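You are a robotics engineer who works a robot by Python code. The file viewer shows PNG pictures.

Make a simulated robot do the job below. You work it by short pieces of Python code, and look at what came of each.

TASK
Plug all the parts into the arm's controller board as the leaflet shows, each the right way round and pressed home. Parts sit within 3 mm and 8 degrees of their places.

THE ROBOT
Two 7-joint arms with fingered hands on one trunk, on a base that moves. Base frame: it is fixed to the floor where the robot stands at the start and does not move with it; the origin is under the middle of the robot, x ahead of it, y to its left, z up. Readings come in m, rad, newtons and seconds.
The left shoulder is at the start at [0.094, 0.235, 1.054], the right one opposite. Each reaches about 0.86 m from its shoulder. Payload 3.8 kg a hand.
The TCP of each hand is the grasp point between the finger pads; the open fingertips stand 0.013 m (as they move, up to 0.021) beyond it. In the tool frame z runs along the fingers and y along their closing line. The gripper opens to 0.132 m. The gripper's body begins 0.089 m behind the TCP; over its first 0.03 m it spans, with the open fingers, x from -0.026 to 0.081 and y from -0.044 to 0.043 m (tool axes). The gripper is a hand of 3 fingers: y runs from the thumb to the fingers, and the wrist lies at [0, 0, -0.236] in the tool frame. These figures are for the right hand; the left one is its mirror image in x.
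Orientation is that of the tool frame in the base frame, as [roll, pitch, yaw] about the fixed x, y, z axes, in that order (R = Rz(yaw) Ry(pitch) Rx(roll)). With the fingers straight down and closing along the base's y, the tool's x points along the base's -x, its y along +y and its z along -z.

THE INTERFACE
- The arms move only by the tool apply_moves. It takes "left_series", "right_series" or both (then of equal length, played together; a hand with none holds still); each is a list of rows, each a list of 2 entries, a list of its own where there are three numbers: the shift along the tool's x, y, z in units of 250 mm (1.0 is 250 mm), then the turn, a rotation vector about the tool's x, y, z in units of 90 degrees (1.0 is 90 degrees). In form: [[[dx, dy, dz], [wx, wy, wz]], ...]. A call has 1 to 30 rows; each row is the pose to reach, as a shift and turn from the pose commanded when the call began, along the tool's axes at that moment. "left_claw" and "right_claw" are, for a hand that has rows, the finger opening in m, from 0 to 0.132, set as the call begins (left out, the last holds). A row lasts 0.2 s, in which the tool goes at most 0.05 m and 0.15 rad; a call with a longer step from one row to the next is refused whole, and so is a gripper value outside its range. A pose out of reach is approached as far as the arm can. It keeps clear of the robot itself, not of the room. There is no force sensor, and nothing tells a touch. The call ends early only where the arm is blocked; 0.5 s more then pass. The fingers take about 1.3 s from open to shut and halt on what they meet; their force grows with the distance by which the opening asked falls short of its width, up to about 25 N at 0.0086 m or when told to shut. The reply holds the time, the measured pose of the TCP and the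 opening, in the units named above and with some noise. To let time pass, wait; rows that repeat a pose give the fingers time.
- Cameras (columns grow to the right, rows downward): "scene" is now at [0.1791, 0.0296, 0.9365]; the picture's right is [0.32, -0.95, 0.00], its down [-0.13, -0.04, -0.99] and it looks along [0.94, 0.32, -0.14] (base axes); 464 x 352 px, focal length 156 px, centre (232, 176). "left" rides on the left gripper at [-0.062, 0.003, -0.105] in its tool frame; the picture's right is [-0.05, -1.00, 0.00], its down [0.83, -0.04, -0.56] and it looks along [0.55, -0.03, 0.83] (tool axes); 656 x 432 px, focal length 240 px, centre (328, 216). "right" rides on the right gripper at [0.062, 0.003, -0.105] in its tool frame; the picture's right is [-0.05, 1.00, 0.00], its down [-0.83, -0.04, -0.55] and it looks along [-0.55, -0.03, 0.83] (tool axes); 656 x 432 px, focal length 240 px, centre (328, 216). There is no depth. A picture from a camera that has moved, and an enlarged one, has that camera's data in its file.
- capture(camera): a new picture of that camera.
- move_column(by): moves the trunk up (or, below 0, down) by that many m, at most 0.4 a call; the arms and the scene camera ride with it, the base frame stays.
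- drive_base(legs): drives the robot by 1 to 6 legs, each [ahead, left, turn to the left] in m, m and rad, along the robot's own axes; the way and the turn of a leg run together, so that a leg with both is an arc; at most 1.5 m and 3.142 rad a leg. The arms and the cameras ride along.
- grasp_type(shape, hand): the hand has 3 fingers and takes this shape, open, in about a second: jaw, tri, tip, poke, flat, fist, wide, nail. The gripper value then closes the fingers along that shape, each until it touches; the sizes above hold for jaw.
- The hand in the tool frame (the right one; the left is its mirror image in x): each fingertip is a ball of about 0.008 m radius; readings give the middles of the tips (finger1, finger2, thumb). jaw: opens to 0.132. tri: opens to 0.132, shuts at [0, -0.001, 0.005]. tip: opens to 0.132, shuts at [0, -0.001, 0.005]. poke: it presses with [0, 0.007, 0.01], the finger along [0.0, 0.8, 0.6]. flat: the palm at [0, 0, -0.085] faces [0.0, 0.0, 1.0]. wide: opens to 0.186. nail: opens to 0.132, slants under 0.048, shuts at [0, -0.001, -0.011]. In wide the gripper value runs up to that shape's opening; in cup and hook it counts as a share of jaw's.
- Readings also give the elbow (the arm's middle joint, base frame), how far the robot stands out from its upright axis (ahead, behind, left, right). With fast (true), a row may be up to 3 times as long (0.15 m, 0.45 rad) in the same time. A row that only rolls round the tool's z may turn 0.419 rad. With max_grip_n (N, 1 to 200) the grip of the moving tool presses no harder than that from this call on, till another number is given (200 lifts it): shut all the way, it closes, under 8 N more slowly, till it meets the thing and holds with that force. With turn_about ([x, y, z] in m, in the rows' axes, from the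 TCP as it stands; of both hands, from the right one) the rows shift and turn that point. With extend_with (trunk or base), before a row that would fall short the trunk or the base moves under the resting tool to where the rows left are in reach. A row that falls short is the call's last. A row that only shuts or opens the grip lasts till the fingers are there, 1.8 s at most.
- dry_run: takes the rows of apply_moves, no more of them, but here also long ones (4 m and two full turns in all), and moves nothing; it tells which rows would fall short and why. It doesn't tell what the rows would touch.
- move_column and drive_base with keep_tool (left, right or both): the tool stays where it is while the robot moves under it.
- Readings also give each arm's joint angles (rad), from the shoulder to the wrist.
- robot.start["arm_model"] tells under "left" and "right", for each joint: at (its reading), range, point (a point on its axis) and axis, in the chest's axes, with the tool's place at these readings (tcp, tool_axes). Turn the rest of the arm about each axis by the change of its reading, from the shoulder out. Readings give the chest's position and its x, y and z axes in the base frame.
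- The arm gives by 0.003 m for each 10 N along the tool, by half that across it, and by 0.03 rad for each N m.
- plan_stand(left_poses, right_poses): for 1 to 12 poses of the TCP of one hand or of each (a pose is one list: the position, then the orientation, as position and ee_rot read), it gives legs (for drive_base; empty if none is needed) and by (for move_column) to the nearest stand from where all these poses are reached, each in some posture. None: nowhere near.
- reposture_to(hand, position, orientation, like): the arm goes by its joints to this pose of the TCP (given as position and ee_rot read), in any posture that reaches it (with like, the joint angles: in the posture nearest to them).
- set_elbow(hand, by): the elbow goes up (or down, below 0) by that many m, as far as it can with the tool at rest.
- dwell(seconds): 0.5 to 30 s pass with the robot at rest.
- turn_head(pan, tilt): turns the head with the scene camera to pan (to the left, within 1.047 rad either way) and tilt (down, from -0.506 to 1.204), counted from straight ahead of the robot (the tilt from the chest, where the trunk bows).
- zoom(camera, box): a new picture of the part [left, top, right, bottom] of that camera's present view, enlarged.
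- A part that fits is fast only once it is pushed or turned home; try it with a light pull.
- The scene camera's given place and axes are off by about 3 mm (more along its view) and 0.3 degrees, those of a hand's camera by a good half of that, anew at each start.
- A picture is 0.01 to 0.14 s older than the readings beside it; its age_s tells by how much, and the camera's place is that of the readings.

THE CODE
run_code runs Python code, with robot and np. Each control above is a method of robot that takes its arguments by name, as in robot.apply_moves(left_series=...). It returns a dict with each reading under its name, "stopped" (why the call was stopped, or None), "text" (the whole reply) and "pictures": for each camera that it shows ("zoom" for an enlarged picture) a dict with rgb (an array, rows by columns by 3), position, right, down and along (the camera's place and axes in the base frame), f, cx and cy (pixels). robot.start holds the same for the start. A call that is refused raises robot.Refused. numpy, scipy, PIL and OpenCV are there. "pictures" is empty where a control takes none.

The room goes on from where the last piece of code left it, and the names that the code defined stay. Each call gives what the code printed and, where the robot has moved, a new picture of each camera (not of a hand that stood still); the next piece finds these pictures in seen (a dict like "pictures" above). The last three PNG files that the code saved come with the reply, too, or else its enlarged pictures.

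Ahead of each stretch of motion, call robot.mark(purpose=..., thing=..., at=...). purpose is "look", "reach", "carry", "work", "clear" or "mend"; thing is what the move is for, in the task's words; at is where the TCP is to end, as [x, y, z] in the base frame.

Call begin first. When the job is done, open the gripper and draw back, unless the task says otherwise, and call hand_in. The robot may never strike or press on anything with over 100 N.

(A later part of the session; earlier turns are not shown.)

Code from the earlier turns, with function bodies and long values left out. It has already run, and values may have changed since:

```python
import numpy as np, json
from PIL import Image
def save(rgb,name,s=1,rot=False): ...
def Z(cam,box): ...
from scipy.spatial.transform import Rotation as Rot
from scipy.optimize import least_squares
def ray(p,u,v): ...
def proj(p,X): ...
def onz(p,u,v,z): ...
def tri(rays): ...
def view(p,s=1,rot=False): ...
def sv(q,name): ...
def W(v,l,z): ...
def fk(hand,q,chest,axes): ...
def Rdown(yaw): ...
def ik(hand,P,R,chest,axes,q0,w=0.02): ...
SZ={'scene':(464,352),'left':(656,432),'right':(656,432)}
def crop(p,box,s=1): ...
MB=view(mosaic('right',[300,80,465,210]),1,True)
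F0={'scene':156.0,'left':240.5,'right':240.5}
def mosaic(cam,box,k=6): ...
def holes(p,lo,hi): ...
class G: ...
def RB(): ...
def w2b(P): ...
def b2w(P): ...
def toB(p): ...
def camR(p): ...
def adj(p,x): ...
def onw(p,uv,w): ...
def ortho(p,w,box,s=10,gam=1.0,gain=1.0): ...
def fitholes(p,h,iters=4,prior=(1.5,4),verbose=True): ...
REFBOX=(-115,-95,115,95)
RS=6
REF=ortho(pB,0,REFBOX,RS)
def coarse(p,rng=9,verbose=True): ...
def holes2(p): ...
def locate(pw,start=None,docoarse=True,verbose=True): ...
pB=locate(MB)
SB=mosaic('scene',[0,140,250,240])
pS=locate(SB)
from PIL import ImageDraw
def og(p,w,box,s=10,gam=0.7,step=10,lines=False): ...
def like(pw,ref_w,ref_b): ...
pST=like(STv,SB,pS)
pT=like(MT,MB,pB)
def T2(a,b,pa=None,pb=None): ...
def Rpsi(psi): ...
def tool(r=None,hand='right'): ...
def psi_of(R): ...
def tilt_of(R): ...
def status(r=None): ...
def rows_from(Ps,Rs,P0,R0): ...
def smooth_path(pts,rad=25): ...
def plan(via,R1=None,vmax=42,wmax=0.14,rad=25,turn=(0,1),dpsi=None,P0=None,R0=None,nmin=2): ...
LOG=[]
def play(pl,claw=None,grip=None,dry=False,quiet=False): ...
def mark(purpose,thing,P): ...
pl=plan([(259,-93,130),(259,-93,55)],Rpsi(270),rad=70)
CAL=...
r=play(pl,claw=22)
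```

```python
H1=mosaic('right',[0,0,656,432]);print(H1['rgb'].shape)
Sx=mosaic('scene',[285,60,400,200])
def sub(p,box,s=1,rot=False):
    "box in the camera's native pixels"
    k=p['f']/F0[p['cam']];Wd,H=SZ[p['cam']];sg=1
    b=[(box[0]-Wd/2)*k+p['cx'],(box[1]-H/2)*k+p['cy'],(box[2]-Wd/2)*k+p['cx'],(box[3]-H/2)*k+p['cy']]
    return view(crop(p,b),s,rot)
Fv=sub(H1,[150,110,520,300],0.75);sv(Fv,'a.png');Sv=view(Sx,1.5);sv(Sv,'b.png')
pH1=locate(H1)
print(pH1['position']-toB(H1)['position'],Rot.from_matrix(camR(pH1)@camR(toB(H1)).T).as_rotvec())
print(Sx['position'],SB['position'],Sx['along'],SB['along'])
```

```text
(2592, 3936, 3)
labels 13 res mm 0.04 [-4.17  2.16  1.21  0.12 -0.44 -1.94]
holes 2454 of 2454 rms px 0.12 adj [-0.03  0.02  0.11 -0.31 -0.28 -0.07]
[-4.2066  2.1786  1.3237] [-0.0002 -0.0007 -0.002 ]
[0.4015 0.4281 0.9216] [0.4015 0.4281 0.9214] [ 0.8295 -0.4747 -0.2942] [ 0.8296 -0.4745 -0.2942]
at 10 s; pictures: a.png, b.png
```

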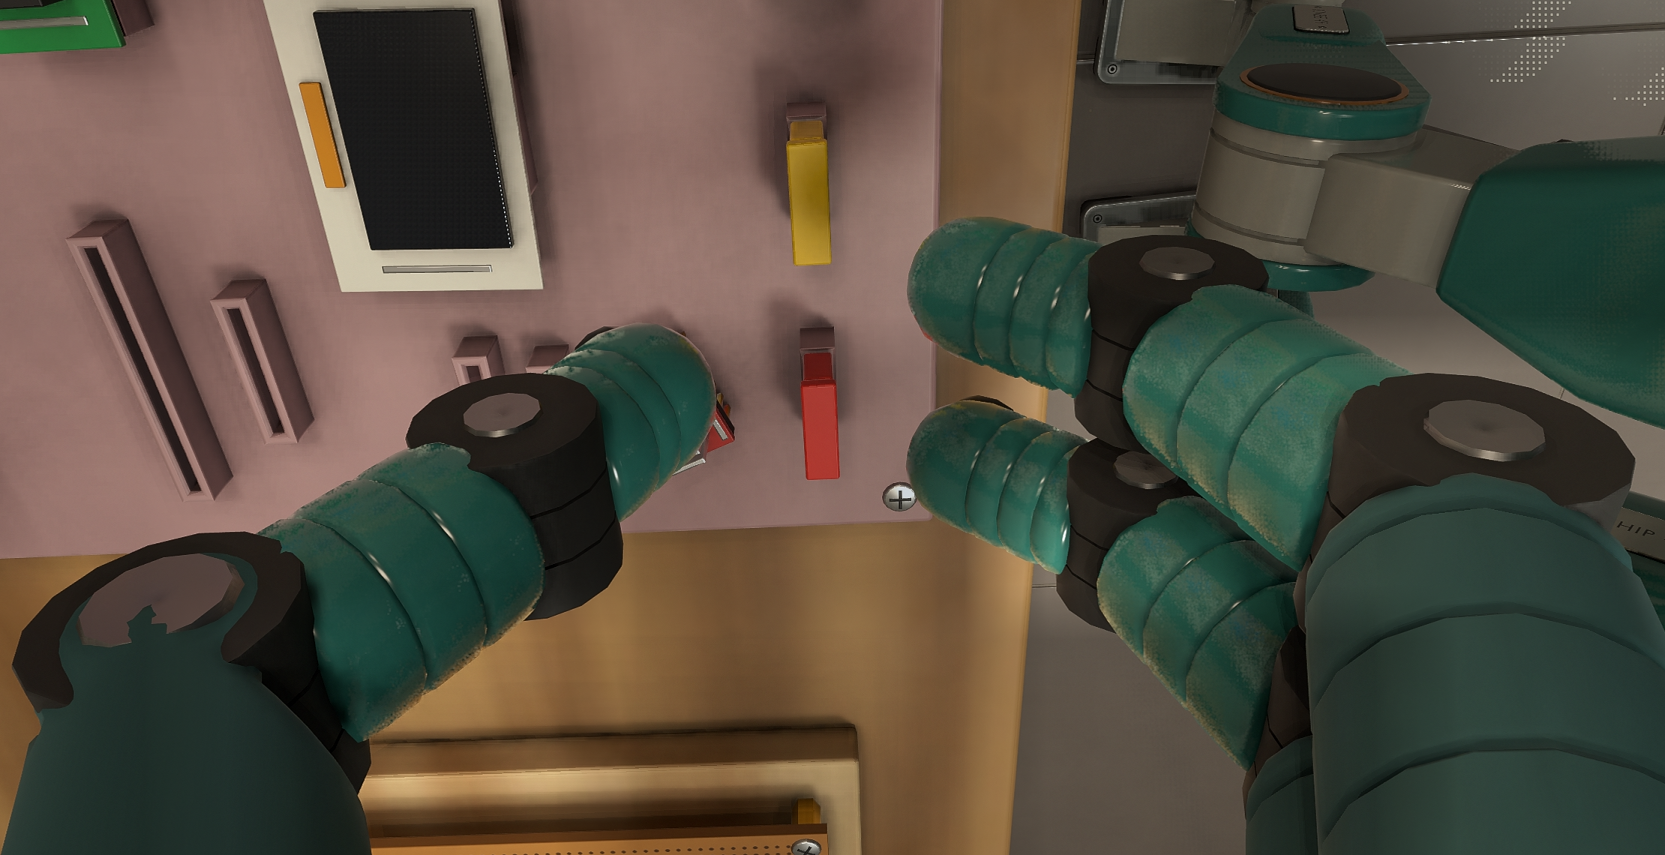

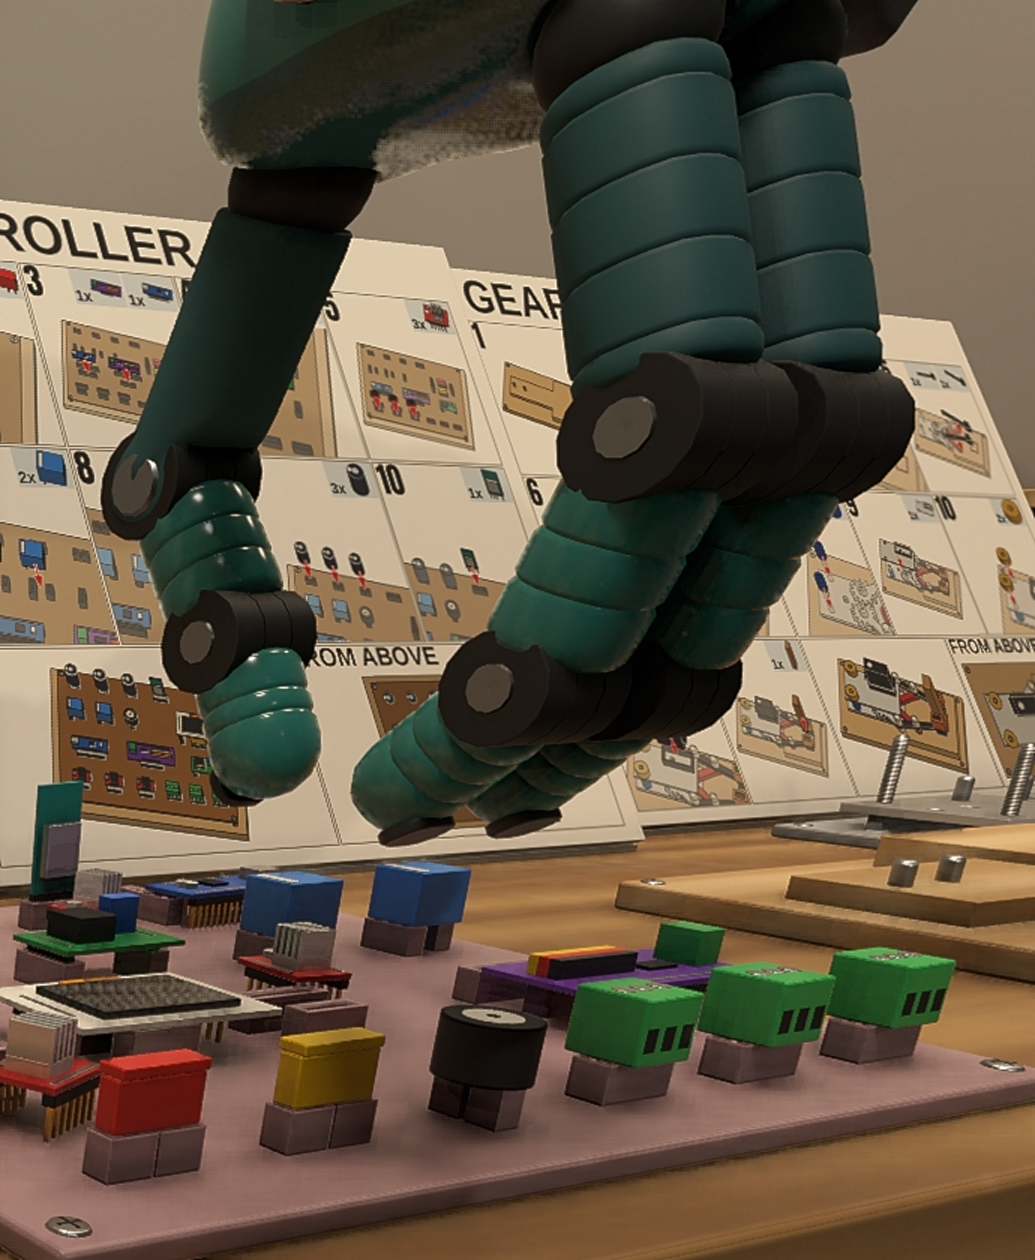

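```python
def strip(p): return {k:v for k,v in p.items() if k not in('rgb','pictures','text')}
CAL.append(dict(pw=strip(H1),pb=strip(pH1),r=strip(G.r)))
def orth(R):
    u_,_,v_=np.linalg.svd(R);return u_@v_
for c in CAL:
    Rt=Rot.from_euler('xyz',c['r']['right_ee_rot']).as_matrix()
    print(Rt.T@(c['pw']['position']-c['r']['right_position'])*1000,(Rt.T@c['pw']['along']))
def unflip(c):
    # undo a 180 deg flip so that 'right' is the camera's own
    Rt=Rot.from_euler('xyz',c['r']['right_ee_rot']).as_matrix()
    if (Rt.T@c['pw']['right'])[1]<0:
        for k in('pw','pb'): c[k]['right']=-c[k]['right'];c[k]['down']=-c[k]['down']
for c in CAL: unflip(c)
G.d=np.zeros(6)
def fix(pw,d=None):
    "right camera picture -> board frame, with the mount correction"
    d=G.d if d is None else d
    q=toB(pw);R=camR(q);q['position']=q['position']+R@d[:3];R=R@Rot.from_rotvec(d[3:]/1000).as_matrix()
    q['right'],q['down'],q['along']=R.T;return q
def handeye(verbose=True):
    o0,y0=G.o.copy(),G.yaw
    def f(x):
        G.o=o0+x[:3]/1000;G.yaw=y0+x[3]/1000;res=[]
        for c in CAL:
            q=fix(c['pw'],x[4:]);res+=list((q['position']-c['pb']['position'])/0.2)+list(Rot.from_matrix(camR(q)@camR(c['pb']).T).as_rotvec()*1000/0.8)
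        return np.r_[res,x[4:7]/2,x[7:]/3]
    s=least_squares(f,np.r_[0,0,0,0,G.d],loss='soft_l1',f_scale=2);res=f(s.x);G.d=s.x[4:]
    if verbose: print('o',G.o,'yaw',np.degrees(G.yaw),'d',G.d.round(2));print((res[:-6].reshape(-1,6)*[.2,.2,.2,.8,.8,.8]).round(2)[-8:])
handeye();status()
```

```text
[  59.7385    5.4062 -105.3863] [-0.5543 -0.0294  0.8318]
[  60.7676    4.1145 -105.5042] [-0.5552 -0.0296  0.8312]
o [0.6762 0.4246 0.8445] yaw -100.04080626392147 d [-2.71  0.26  0.17  0.37 -1.27 -0.17]
[[-0.01  0.01  0.51 -0.26  1.51 -0.16]
 [ 0.01 -0.01 -0.51  1.32  0.29  0.2 ]]
t 10.0 P [255.7  -93.27  54.5 ] psi 270.12 tilt [0.29 0.09] open 23.1 stopped None q [ 1.87  1.64 -1.04  2.42  1.89 -1.58 -1.88]
at 10 s; pictures: none, as the robot has not moved
```

```python
def scene_locate():
    SBn=mosaic('scene',[0,150,250,240])
    st_=toB(SBn);q=dict(st_)
    if hasattr(G,'sd'):
        R=camR(st_);q['position']=st_['position']+R@G.sd[:3];R=R@Rot.from_rotvec(G.sd[3:]/1000).as_matrix();q['right'],q['down'],q['along']=R.T
    p=locate(SBn,start=q,docoarse=not hasattr(G,'sd'),verbose=False)
    R=camR(st_);G.sd=np.r_[R.T@(p['position']-st_['position']),Rot.from_matrix(R.T@camR(p)).as_rotvec()*1000];G.sw,G.sb=strip(SBn),strip(p)
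    return p
p=scene_locate();print(G.sd,p['position'],pS['position'],p['nh'])
def scene(box):
    m=mosaic('scene',box);return like(m,G.sw,G.sb)
pSx=like(Sv,G.sw,G.sb);pF=like(Fv,H1,pH1)
def sphere_outline(p,C,r,n=72):
    d=C-p['position'];D=np.linalg.norm(d);d=d/D;a=np.cross(d,p['down']);a/=np.linalg.norm(a);b=np.cross(d,a)
    t=np.linspace(0,2*np.pi,n,endpoint=False);return C-d*r*r/D+r*np.sqrt(1-r*r/D/D)*(np.outer(np.cos(t),a)+np.outer(np.sin(t),b))
def sphfit(obs,C0,r0=8):
    def f(x):
        res=[]
        for p,pts in obs:
            for uv in pts:
                o,d=ray(p,*uv);res.append(np.linalg.norm(np.cross(x[:3]-o,d))-x[3])
        return res
    s=least_squares(f,np.r_[C0,r0]);return s.x,np.std(s.fun)
P,R=tool();tips=np.array(G.r['right_fingertips'])*1000
def draw(p,polys,col=(255,255,0),im=None,w=1):
    im=im or Image.fromarray(p['rgb'].copy());d=ImageDraw.Draw(im)
    for L in polys:
        L=np.asarray(L);px=proj(p,L)-.5
        d.line([tuple(x) for x in px],fill=col,width=w)
    return im
for p_,n in((sub(pH1,[260,145,410,235],1.6),'a.png'),(view(crop(pSx,(150,620,650,900)),2.8),'b.png')):
    draw(p_,[sphere_outline(p_,P+R@t,8) for t in tips]).save(n)
pa=sub(pH1,[260,145,410,235],1.6);pb=view(crop(pSx,(150,620,650,900)),2.8)
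```

```text
[-2.639   1.9037 -0.6201  0.7168 -1.3892  0.0553] [  41.6037 -271.3143   75.4679] [  41.5928 -271.3493   75.2823] 2008
at 10 s; pictures: a.png, b.png
```

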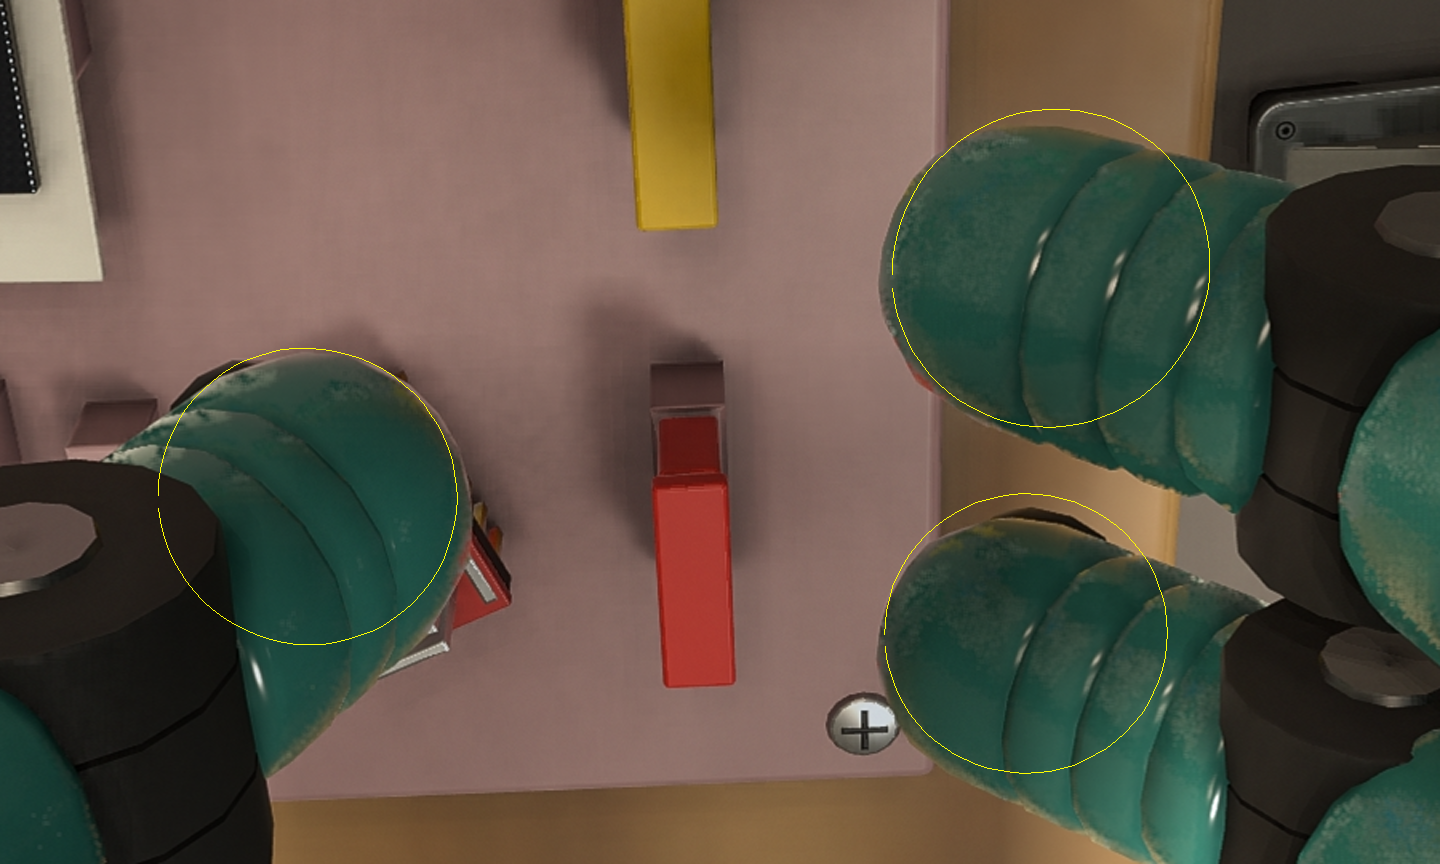

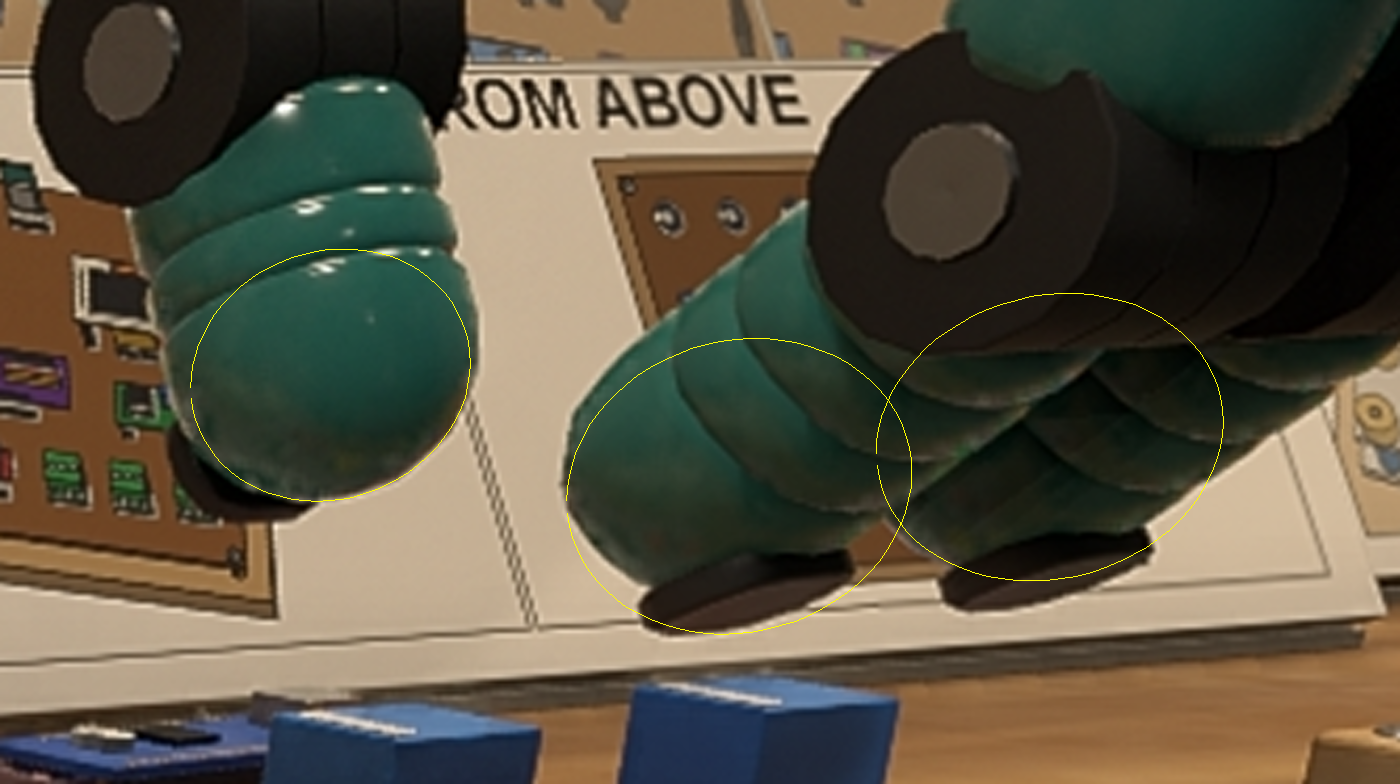

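```python
def joint(uvh,uvs,xh,xs):
    s=least_squares(lambda x:np.r_[proj(pF,P+R@np.array([xh+x[2],x[0],x[1]]))-uvh,proj(pSx,P+R@np.array([xs-x[2],x[0],x[1]]))-uvs],[0,-20,9]);return s.x.round(1),s.fun.round(1)
print('thumb distal',joint((501,413),(197,650),0,0))
print('thumb mid',joint((160,600),(135,487),0,0))
print('finger distal',joint((1177,263),(490,690),12,-12))
print('finger mid',joint((1484,428),(624,425),12,-12))
print(tips)
og(pH1,2.7,(190,-115,350,-45),10,0.8).save('a.png')
og(pT,-7,(190,-85,450,100),6,0.8).save('b.png')
og(pH1,-7,(190,-85,400,100),6,0.8).save('c.png')
```

```text
thumb distal (array([-30.9, -14.4,   8.7]), array([-0.5, -0.4,  1.1, -0. ]))
thumb mid (array([-49.6, -43.5,  10.4]), array([-0.1, -0.1,  0.3,  0. ]))
finger distal (array([ 34.1, -11. ,   7.5]), array([-2.1, -2. ,  3.2, -1.4]))
finger mid (array([ 45.2, -43.6,   8.5]), array([-0.8, -0.8,  1.3, -1.2]))
[[ 11.4  19.1   4. ]
 [-11.8  18.9   5.7]
 [  0.4 -20.5   3.7]]
at 10 s; pictures: a.png, b.png, c.png
```

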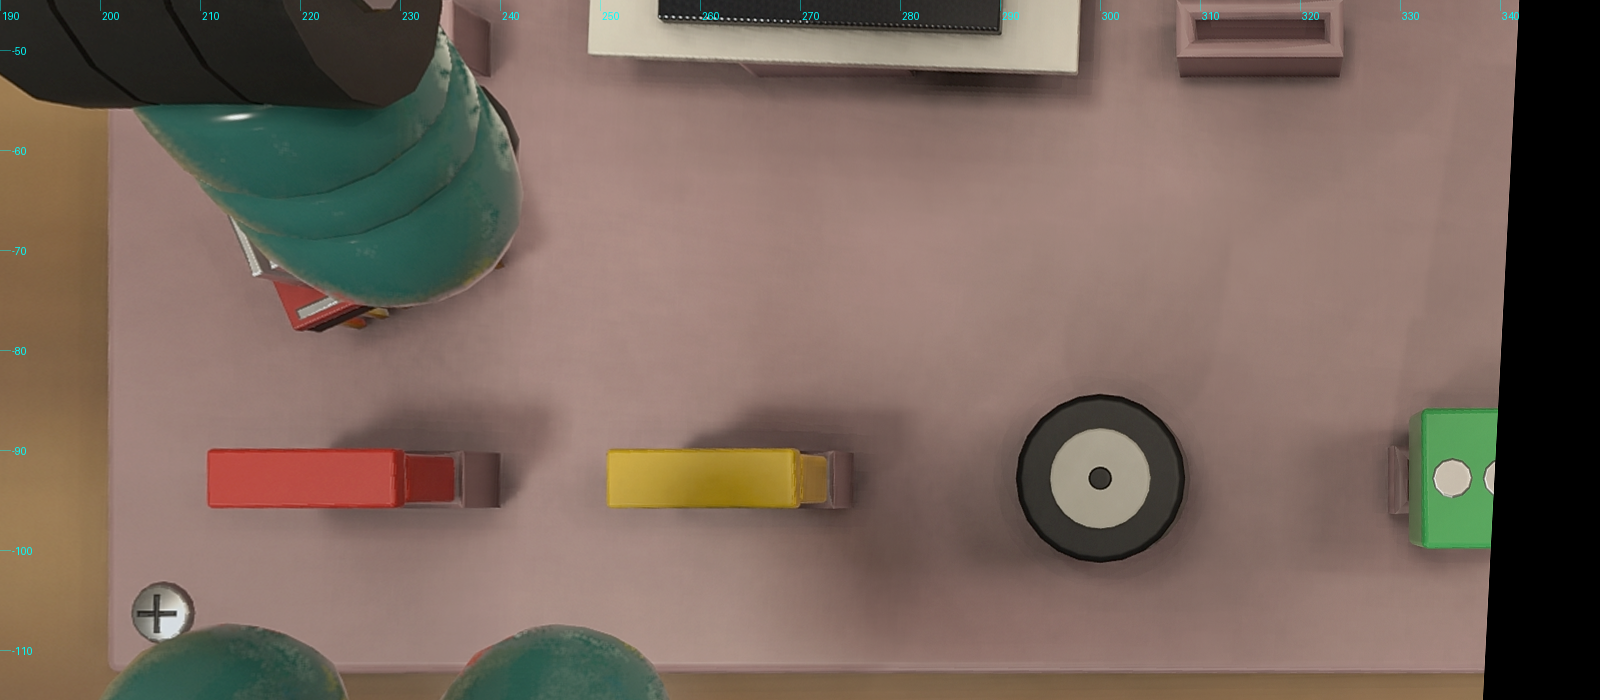

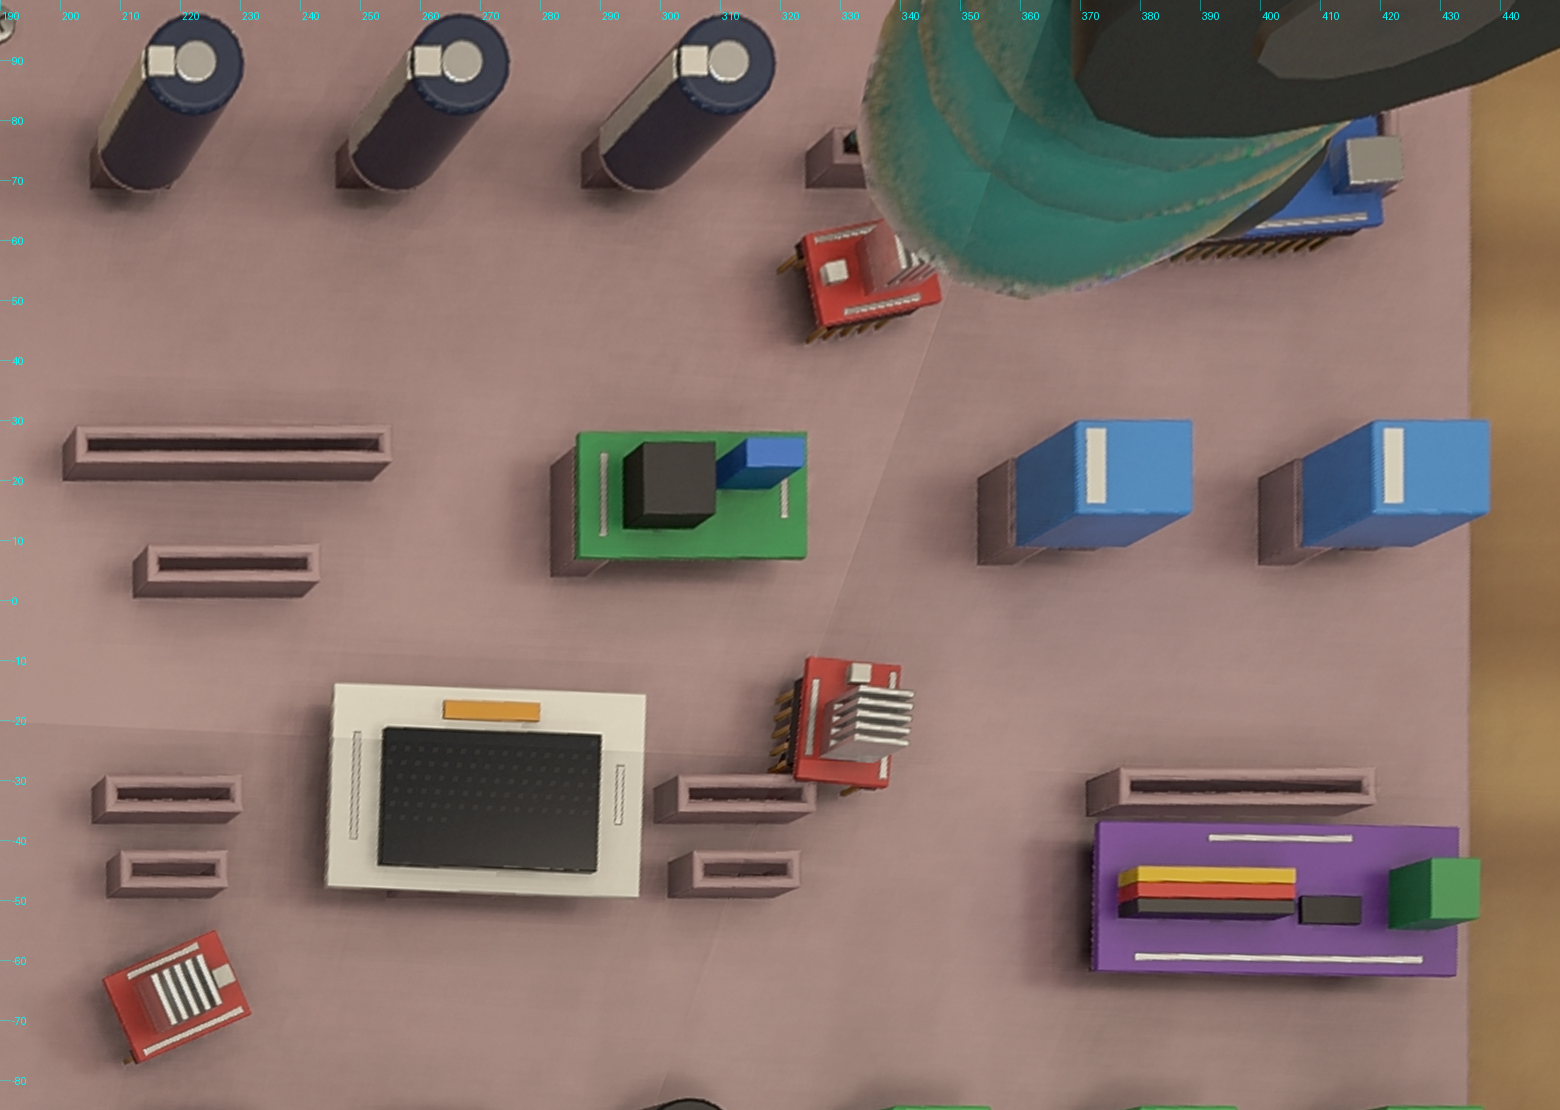

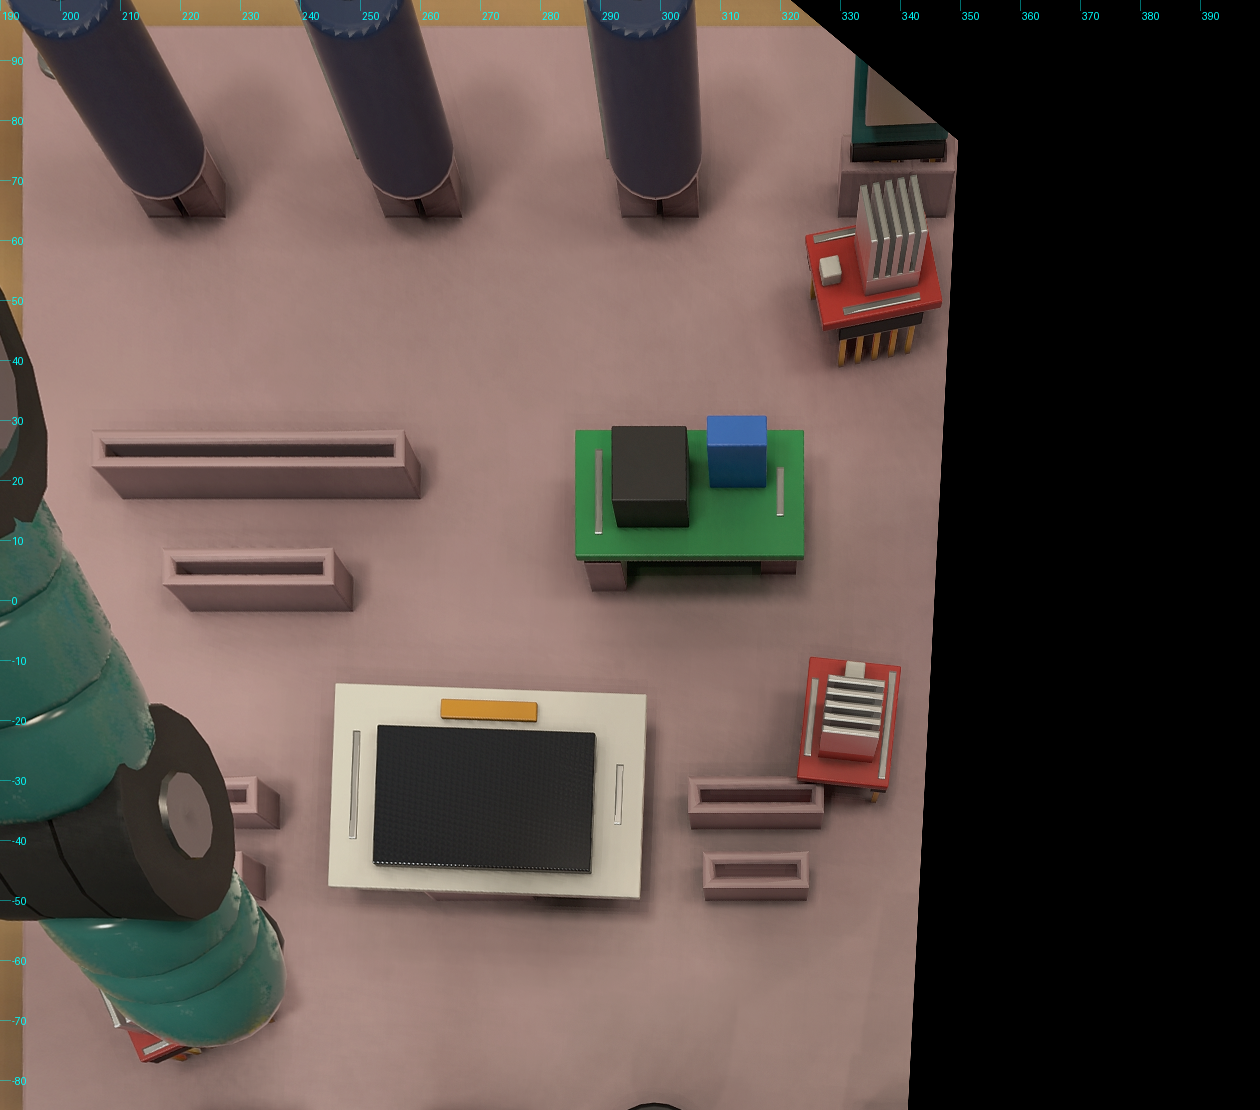

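```python
def hand_pic(box=(0,0,656,432),loc=True,add=True,verbose=True):
    m=mosaic('right',box);G.hw=strip(m);q=fix(m)
    if loc:
        p=locate(m,start=q,docoarse=False,verbose=False)
        if p.get('nh',0)>150:
            dp=p['position']-q['position'];dr=Rot.from_matrix(camR(p)@camR(q).T).as_rotvec()*1000
            if verbose: print('located nh',p['nh'],'dpos',dp.round(2),'drot',dr.round(1))
            if add: CAL.append(dict(pw=strip(m),pb=strip(p),r=strip(G.r)))
            q=p
    G.h=q;return q
tg=(259.9,-93.1,4.3)
mark('reach','yellow fuse',tg)
play(plan([(259.9,-93.1,30),tg],Rpsi(270),vmax=16,rad=15),claw=15)
h=hand_pic();sv(sub(h,[250,140,420,260],1.3),'a.png')
scene_locate();s=scene([270,120,370,200]);sv(view(s,2),'b.png');print(G.r['right_fingertips'])
```

```text
t 11.4 P [259.27 -93.35   4.6 ] psi 270.00 tilt [-0.4  -0.15] open 15.2 stopped None q [ 1.74  1.64 -1.1   2.45  1.74 -1.47 -1.89]
located nh 1021 dpos [ 2.96 -1.03  0.53] drot [ 1.7  0.5 -0.6]
[[0.0123, 0.0152, 0.0048], [-0.0114, 0.0142, 0.0055], [-0.0002, -0.0178, 0.0034]]
at 11 s; pictures: scene, right, a.png, b.png
```

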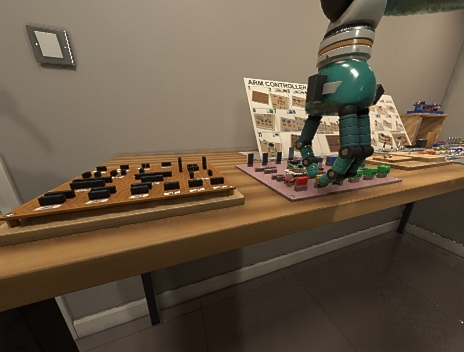

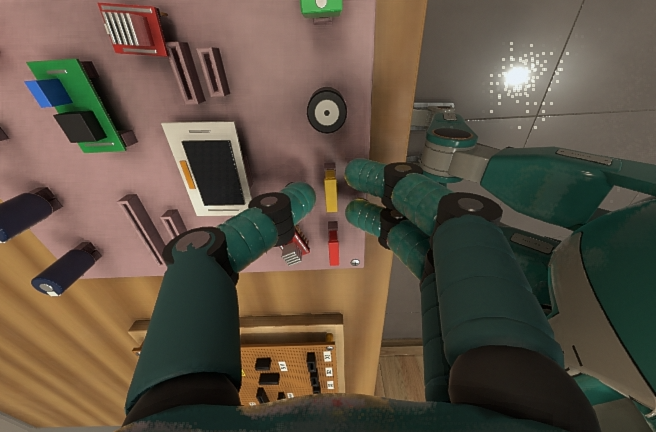

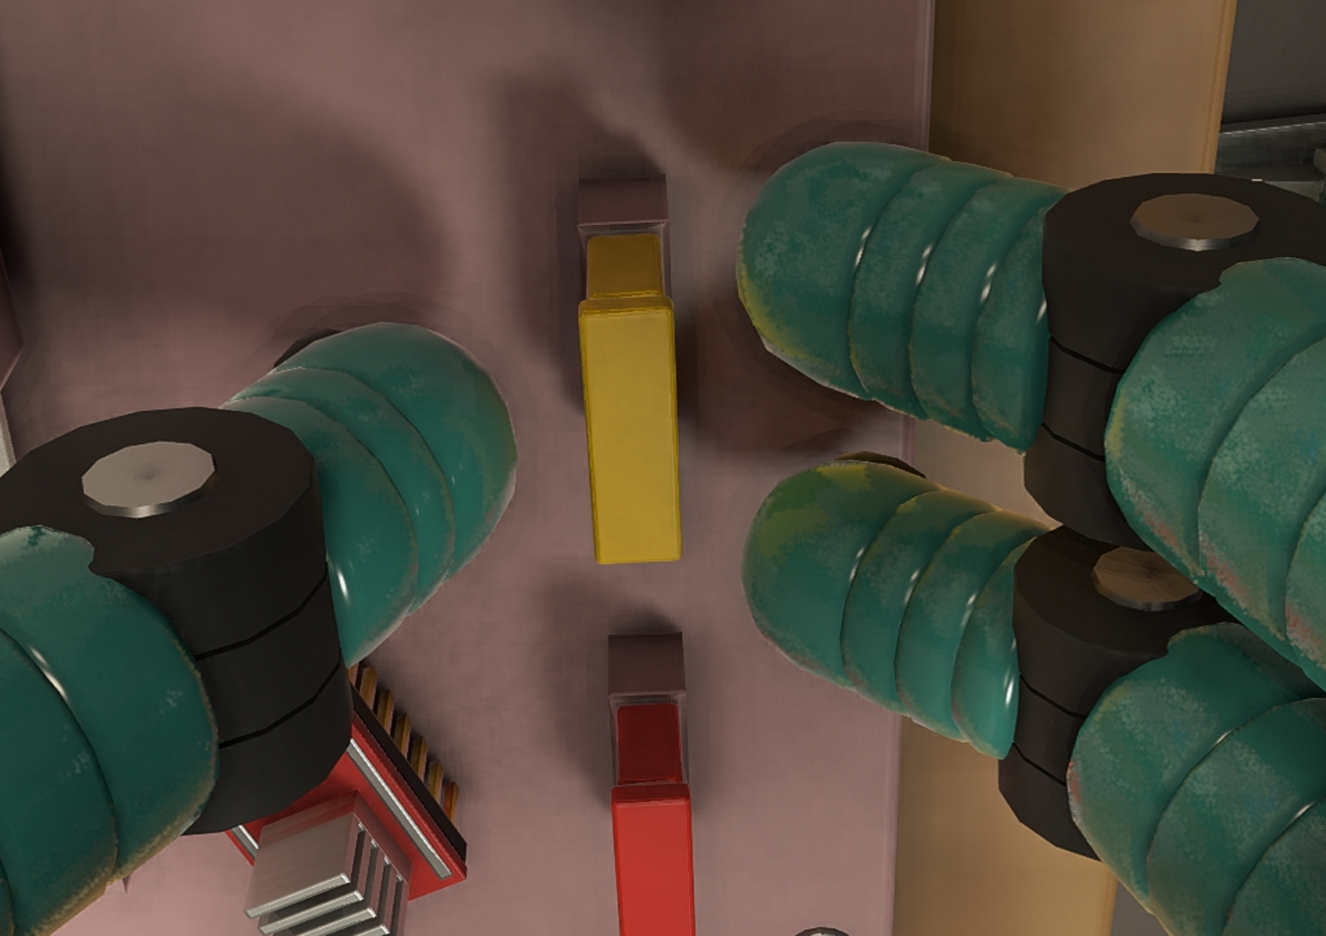

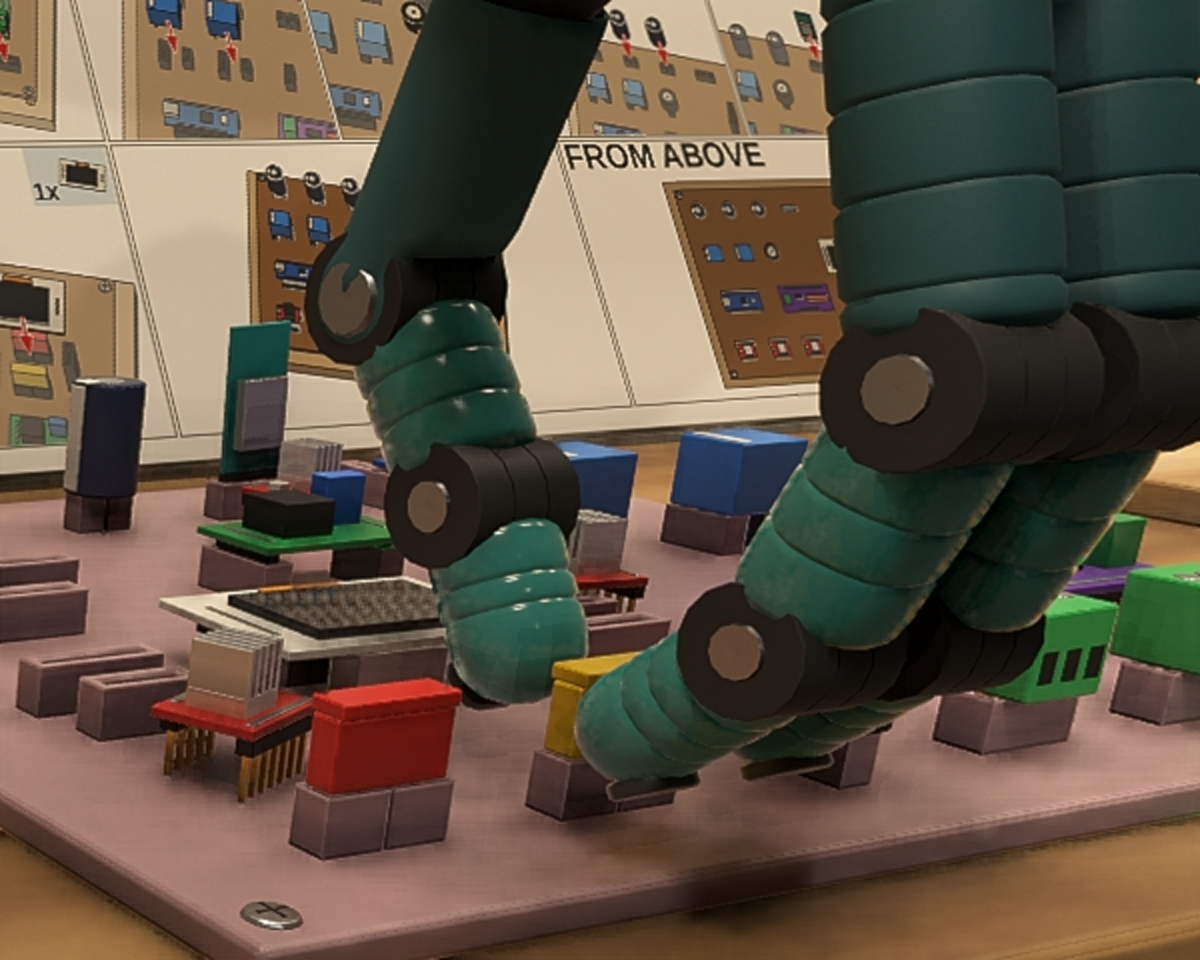

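```python
CAL.pop()
m=dict(G.hw);m['rgb']=h['rgb'];q=fix(m);p=locate(m,start=q,docoarse=True)
print(p['position']-q['position'],Rot.from_matrix(camR(p)@camR(q).T).as_rotvec()*1000)
ims=[np.array(og(x,2.7,(200,-110,320,-75),10,0.8,lines=True)) for x in (q,p,pH1)]
Image.fromarray(np.vstack(ims)).save('a.png')
Image.fromarray(ortho(p,0,REFBOX,RS)//2+REF//2).save('b.png')
```

```text
labels 4 res mm 0.06 [ 0.26 -0.86  0.39  1.27  0.84 -0.17]
holes 1013 of 1014 rms px 0.13 adj [ 0.15 -0.18  0.15  0.46 -0.33 -0.48]
[ 0.4146 -1.0396  0.536 ] [ 1.7313  0.514  -0.6543]
at 11 s; pictures: a.png, b.png
```

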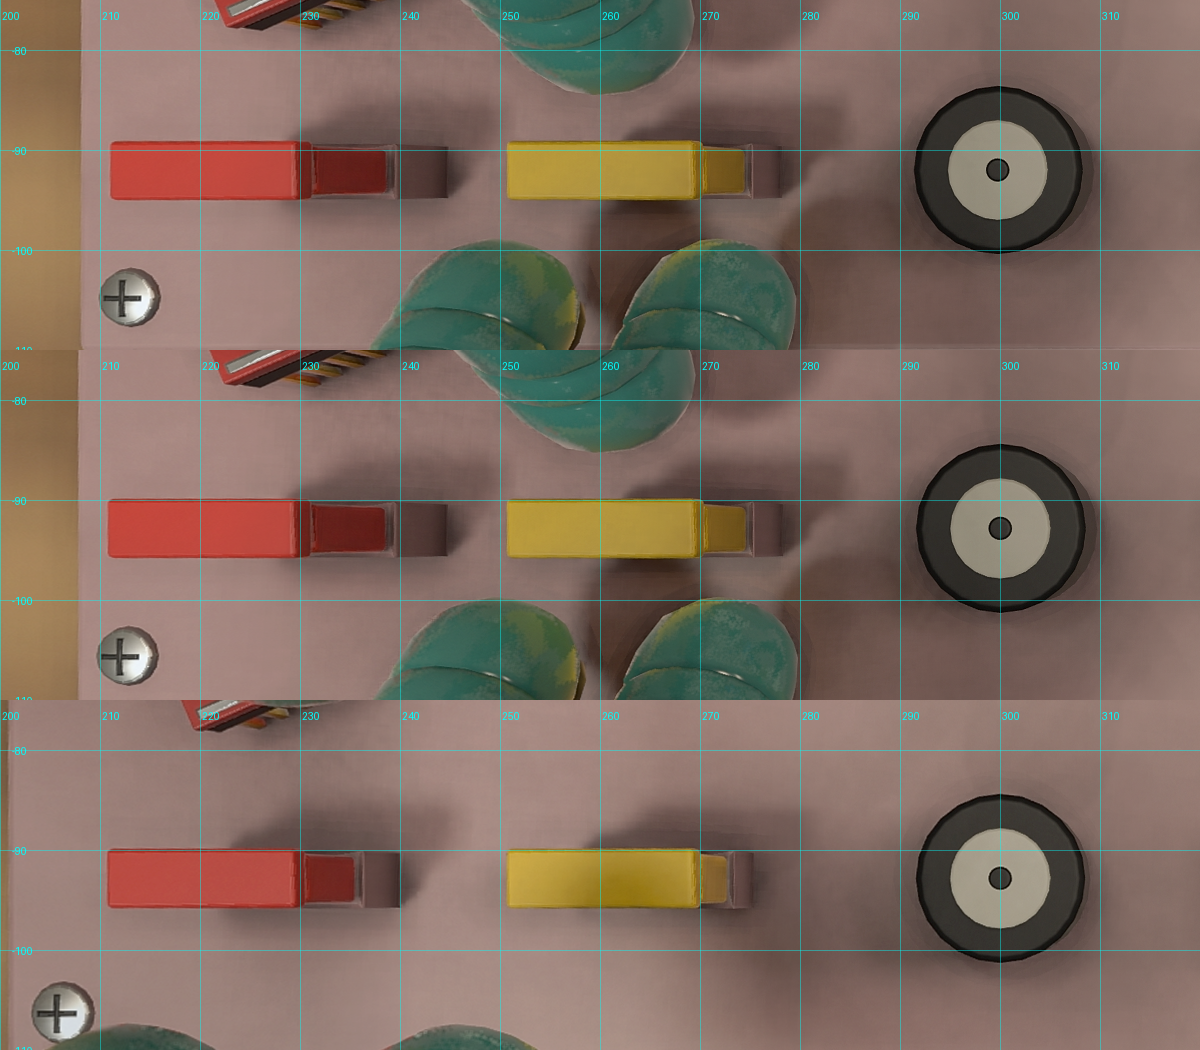

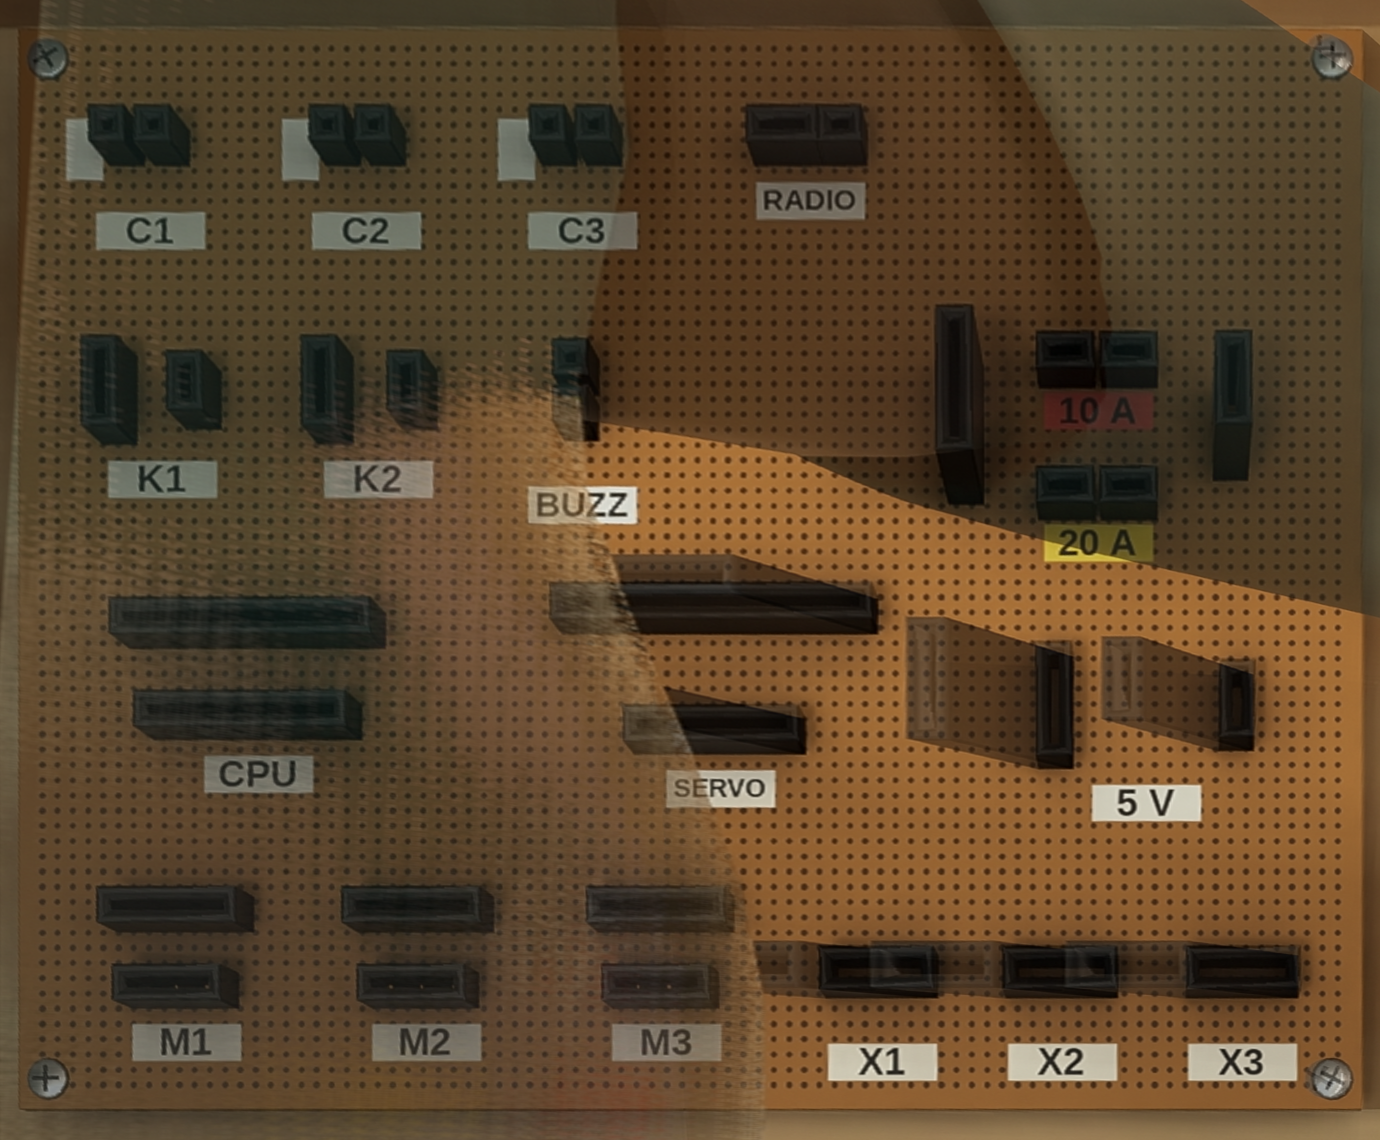

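```python
CAL.append(dict(pw=strip(m),pb=strip(p),r=strip(G.r)));h=G.h=p
def hand_pic(box=(0,0,656,432),loc=True,add=True,verbose=True):
    m=mosaic('right',box);G.hw=strip(m);q=fix(m)
    if loc:
        p=locate(m,start=q,docoarse=True,verbose=False)
        if p.get('nh',0)>150:
            dp=p['position']-q['position'];dr=Rot.from_matrix(camR(p)@camR(q).T).as_rotvec()*1000
            if verbose: print('located nh',p['nh'],'dpos',dp.round(2),'drot',dr.round(1))
            if add: CAL.append(dict(pw=strip(m),pb=strip(p),r=strip(G.r)))
            q=p
    G.h=q;return q
def calinfo():
  for c in CAL:
    P,R=tool(c['r']);print(P.round(1),round(psi_of(R),1),'true cam in tool',(R.T@(c['pb']['position']-P)).round(2),Rot.from_matrix(R.T@camR(c['pb'])).as_euler('xyz',degrees=True).round(2),'reported',(R.T@(toB(c['pw'])['position']-P)).round(2))
calinfo()
hbefore=h
mark('reach','yellow fuse',tool()[0])
P,R=tool()
r=play(plan([P],R,nmin=1),claw=0,grip=15);print(r['right_fingertips'])
h=hand_pic();sv(sub(h,[250,140,420,260],1.3),'a.png');og(h,2.7,(230,-110,290,-75),16,0.8,lines=True).save('b.png')
```

```text
[ 82.8 -85.9 307.8] 180.3 true cam in tool [  59.58    2.67 -104.88] [-33.71  -0.18  93.01] reported [  59.74    5.41 -105.39]
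[255.7 -93.3  54.5] 270.1 true cam in tool [  60.59    1.38 -106.02] [-33.74   0.    93.08] reported [  60.77    4.11 -105.5 ]
[259.3 -93.3   4.6] 270.0 true cam in tool [  60.56    0.99 -105.35] [-33.7    0.01  92.97] reported [  60.32    2.67 -104.82]
t 12.5 P [259.08 -93.38   4.8 ] psi 270.00 tilt [-0.4  -0.03] open 1.0 stopped None q [ 1.74  1.64 -1.1   2.45  1.74 -1.47 -1.89]
[[0.0119, 0.0072, 0.0052], [-0.0122, 0.0075, 0.0054], [0.0004, -0.01, 0.0039]]
located nh 962 dpos [ 0.44 -1.1   0.62] drot [ 1.9  0.4 -0.6]
at 13 s; pictures: scene, right, a.png, b.png
```

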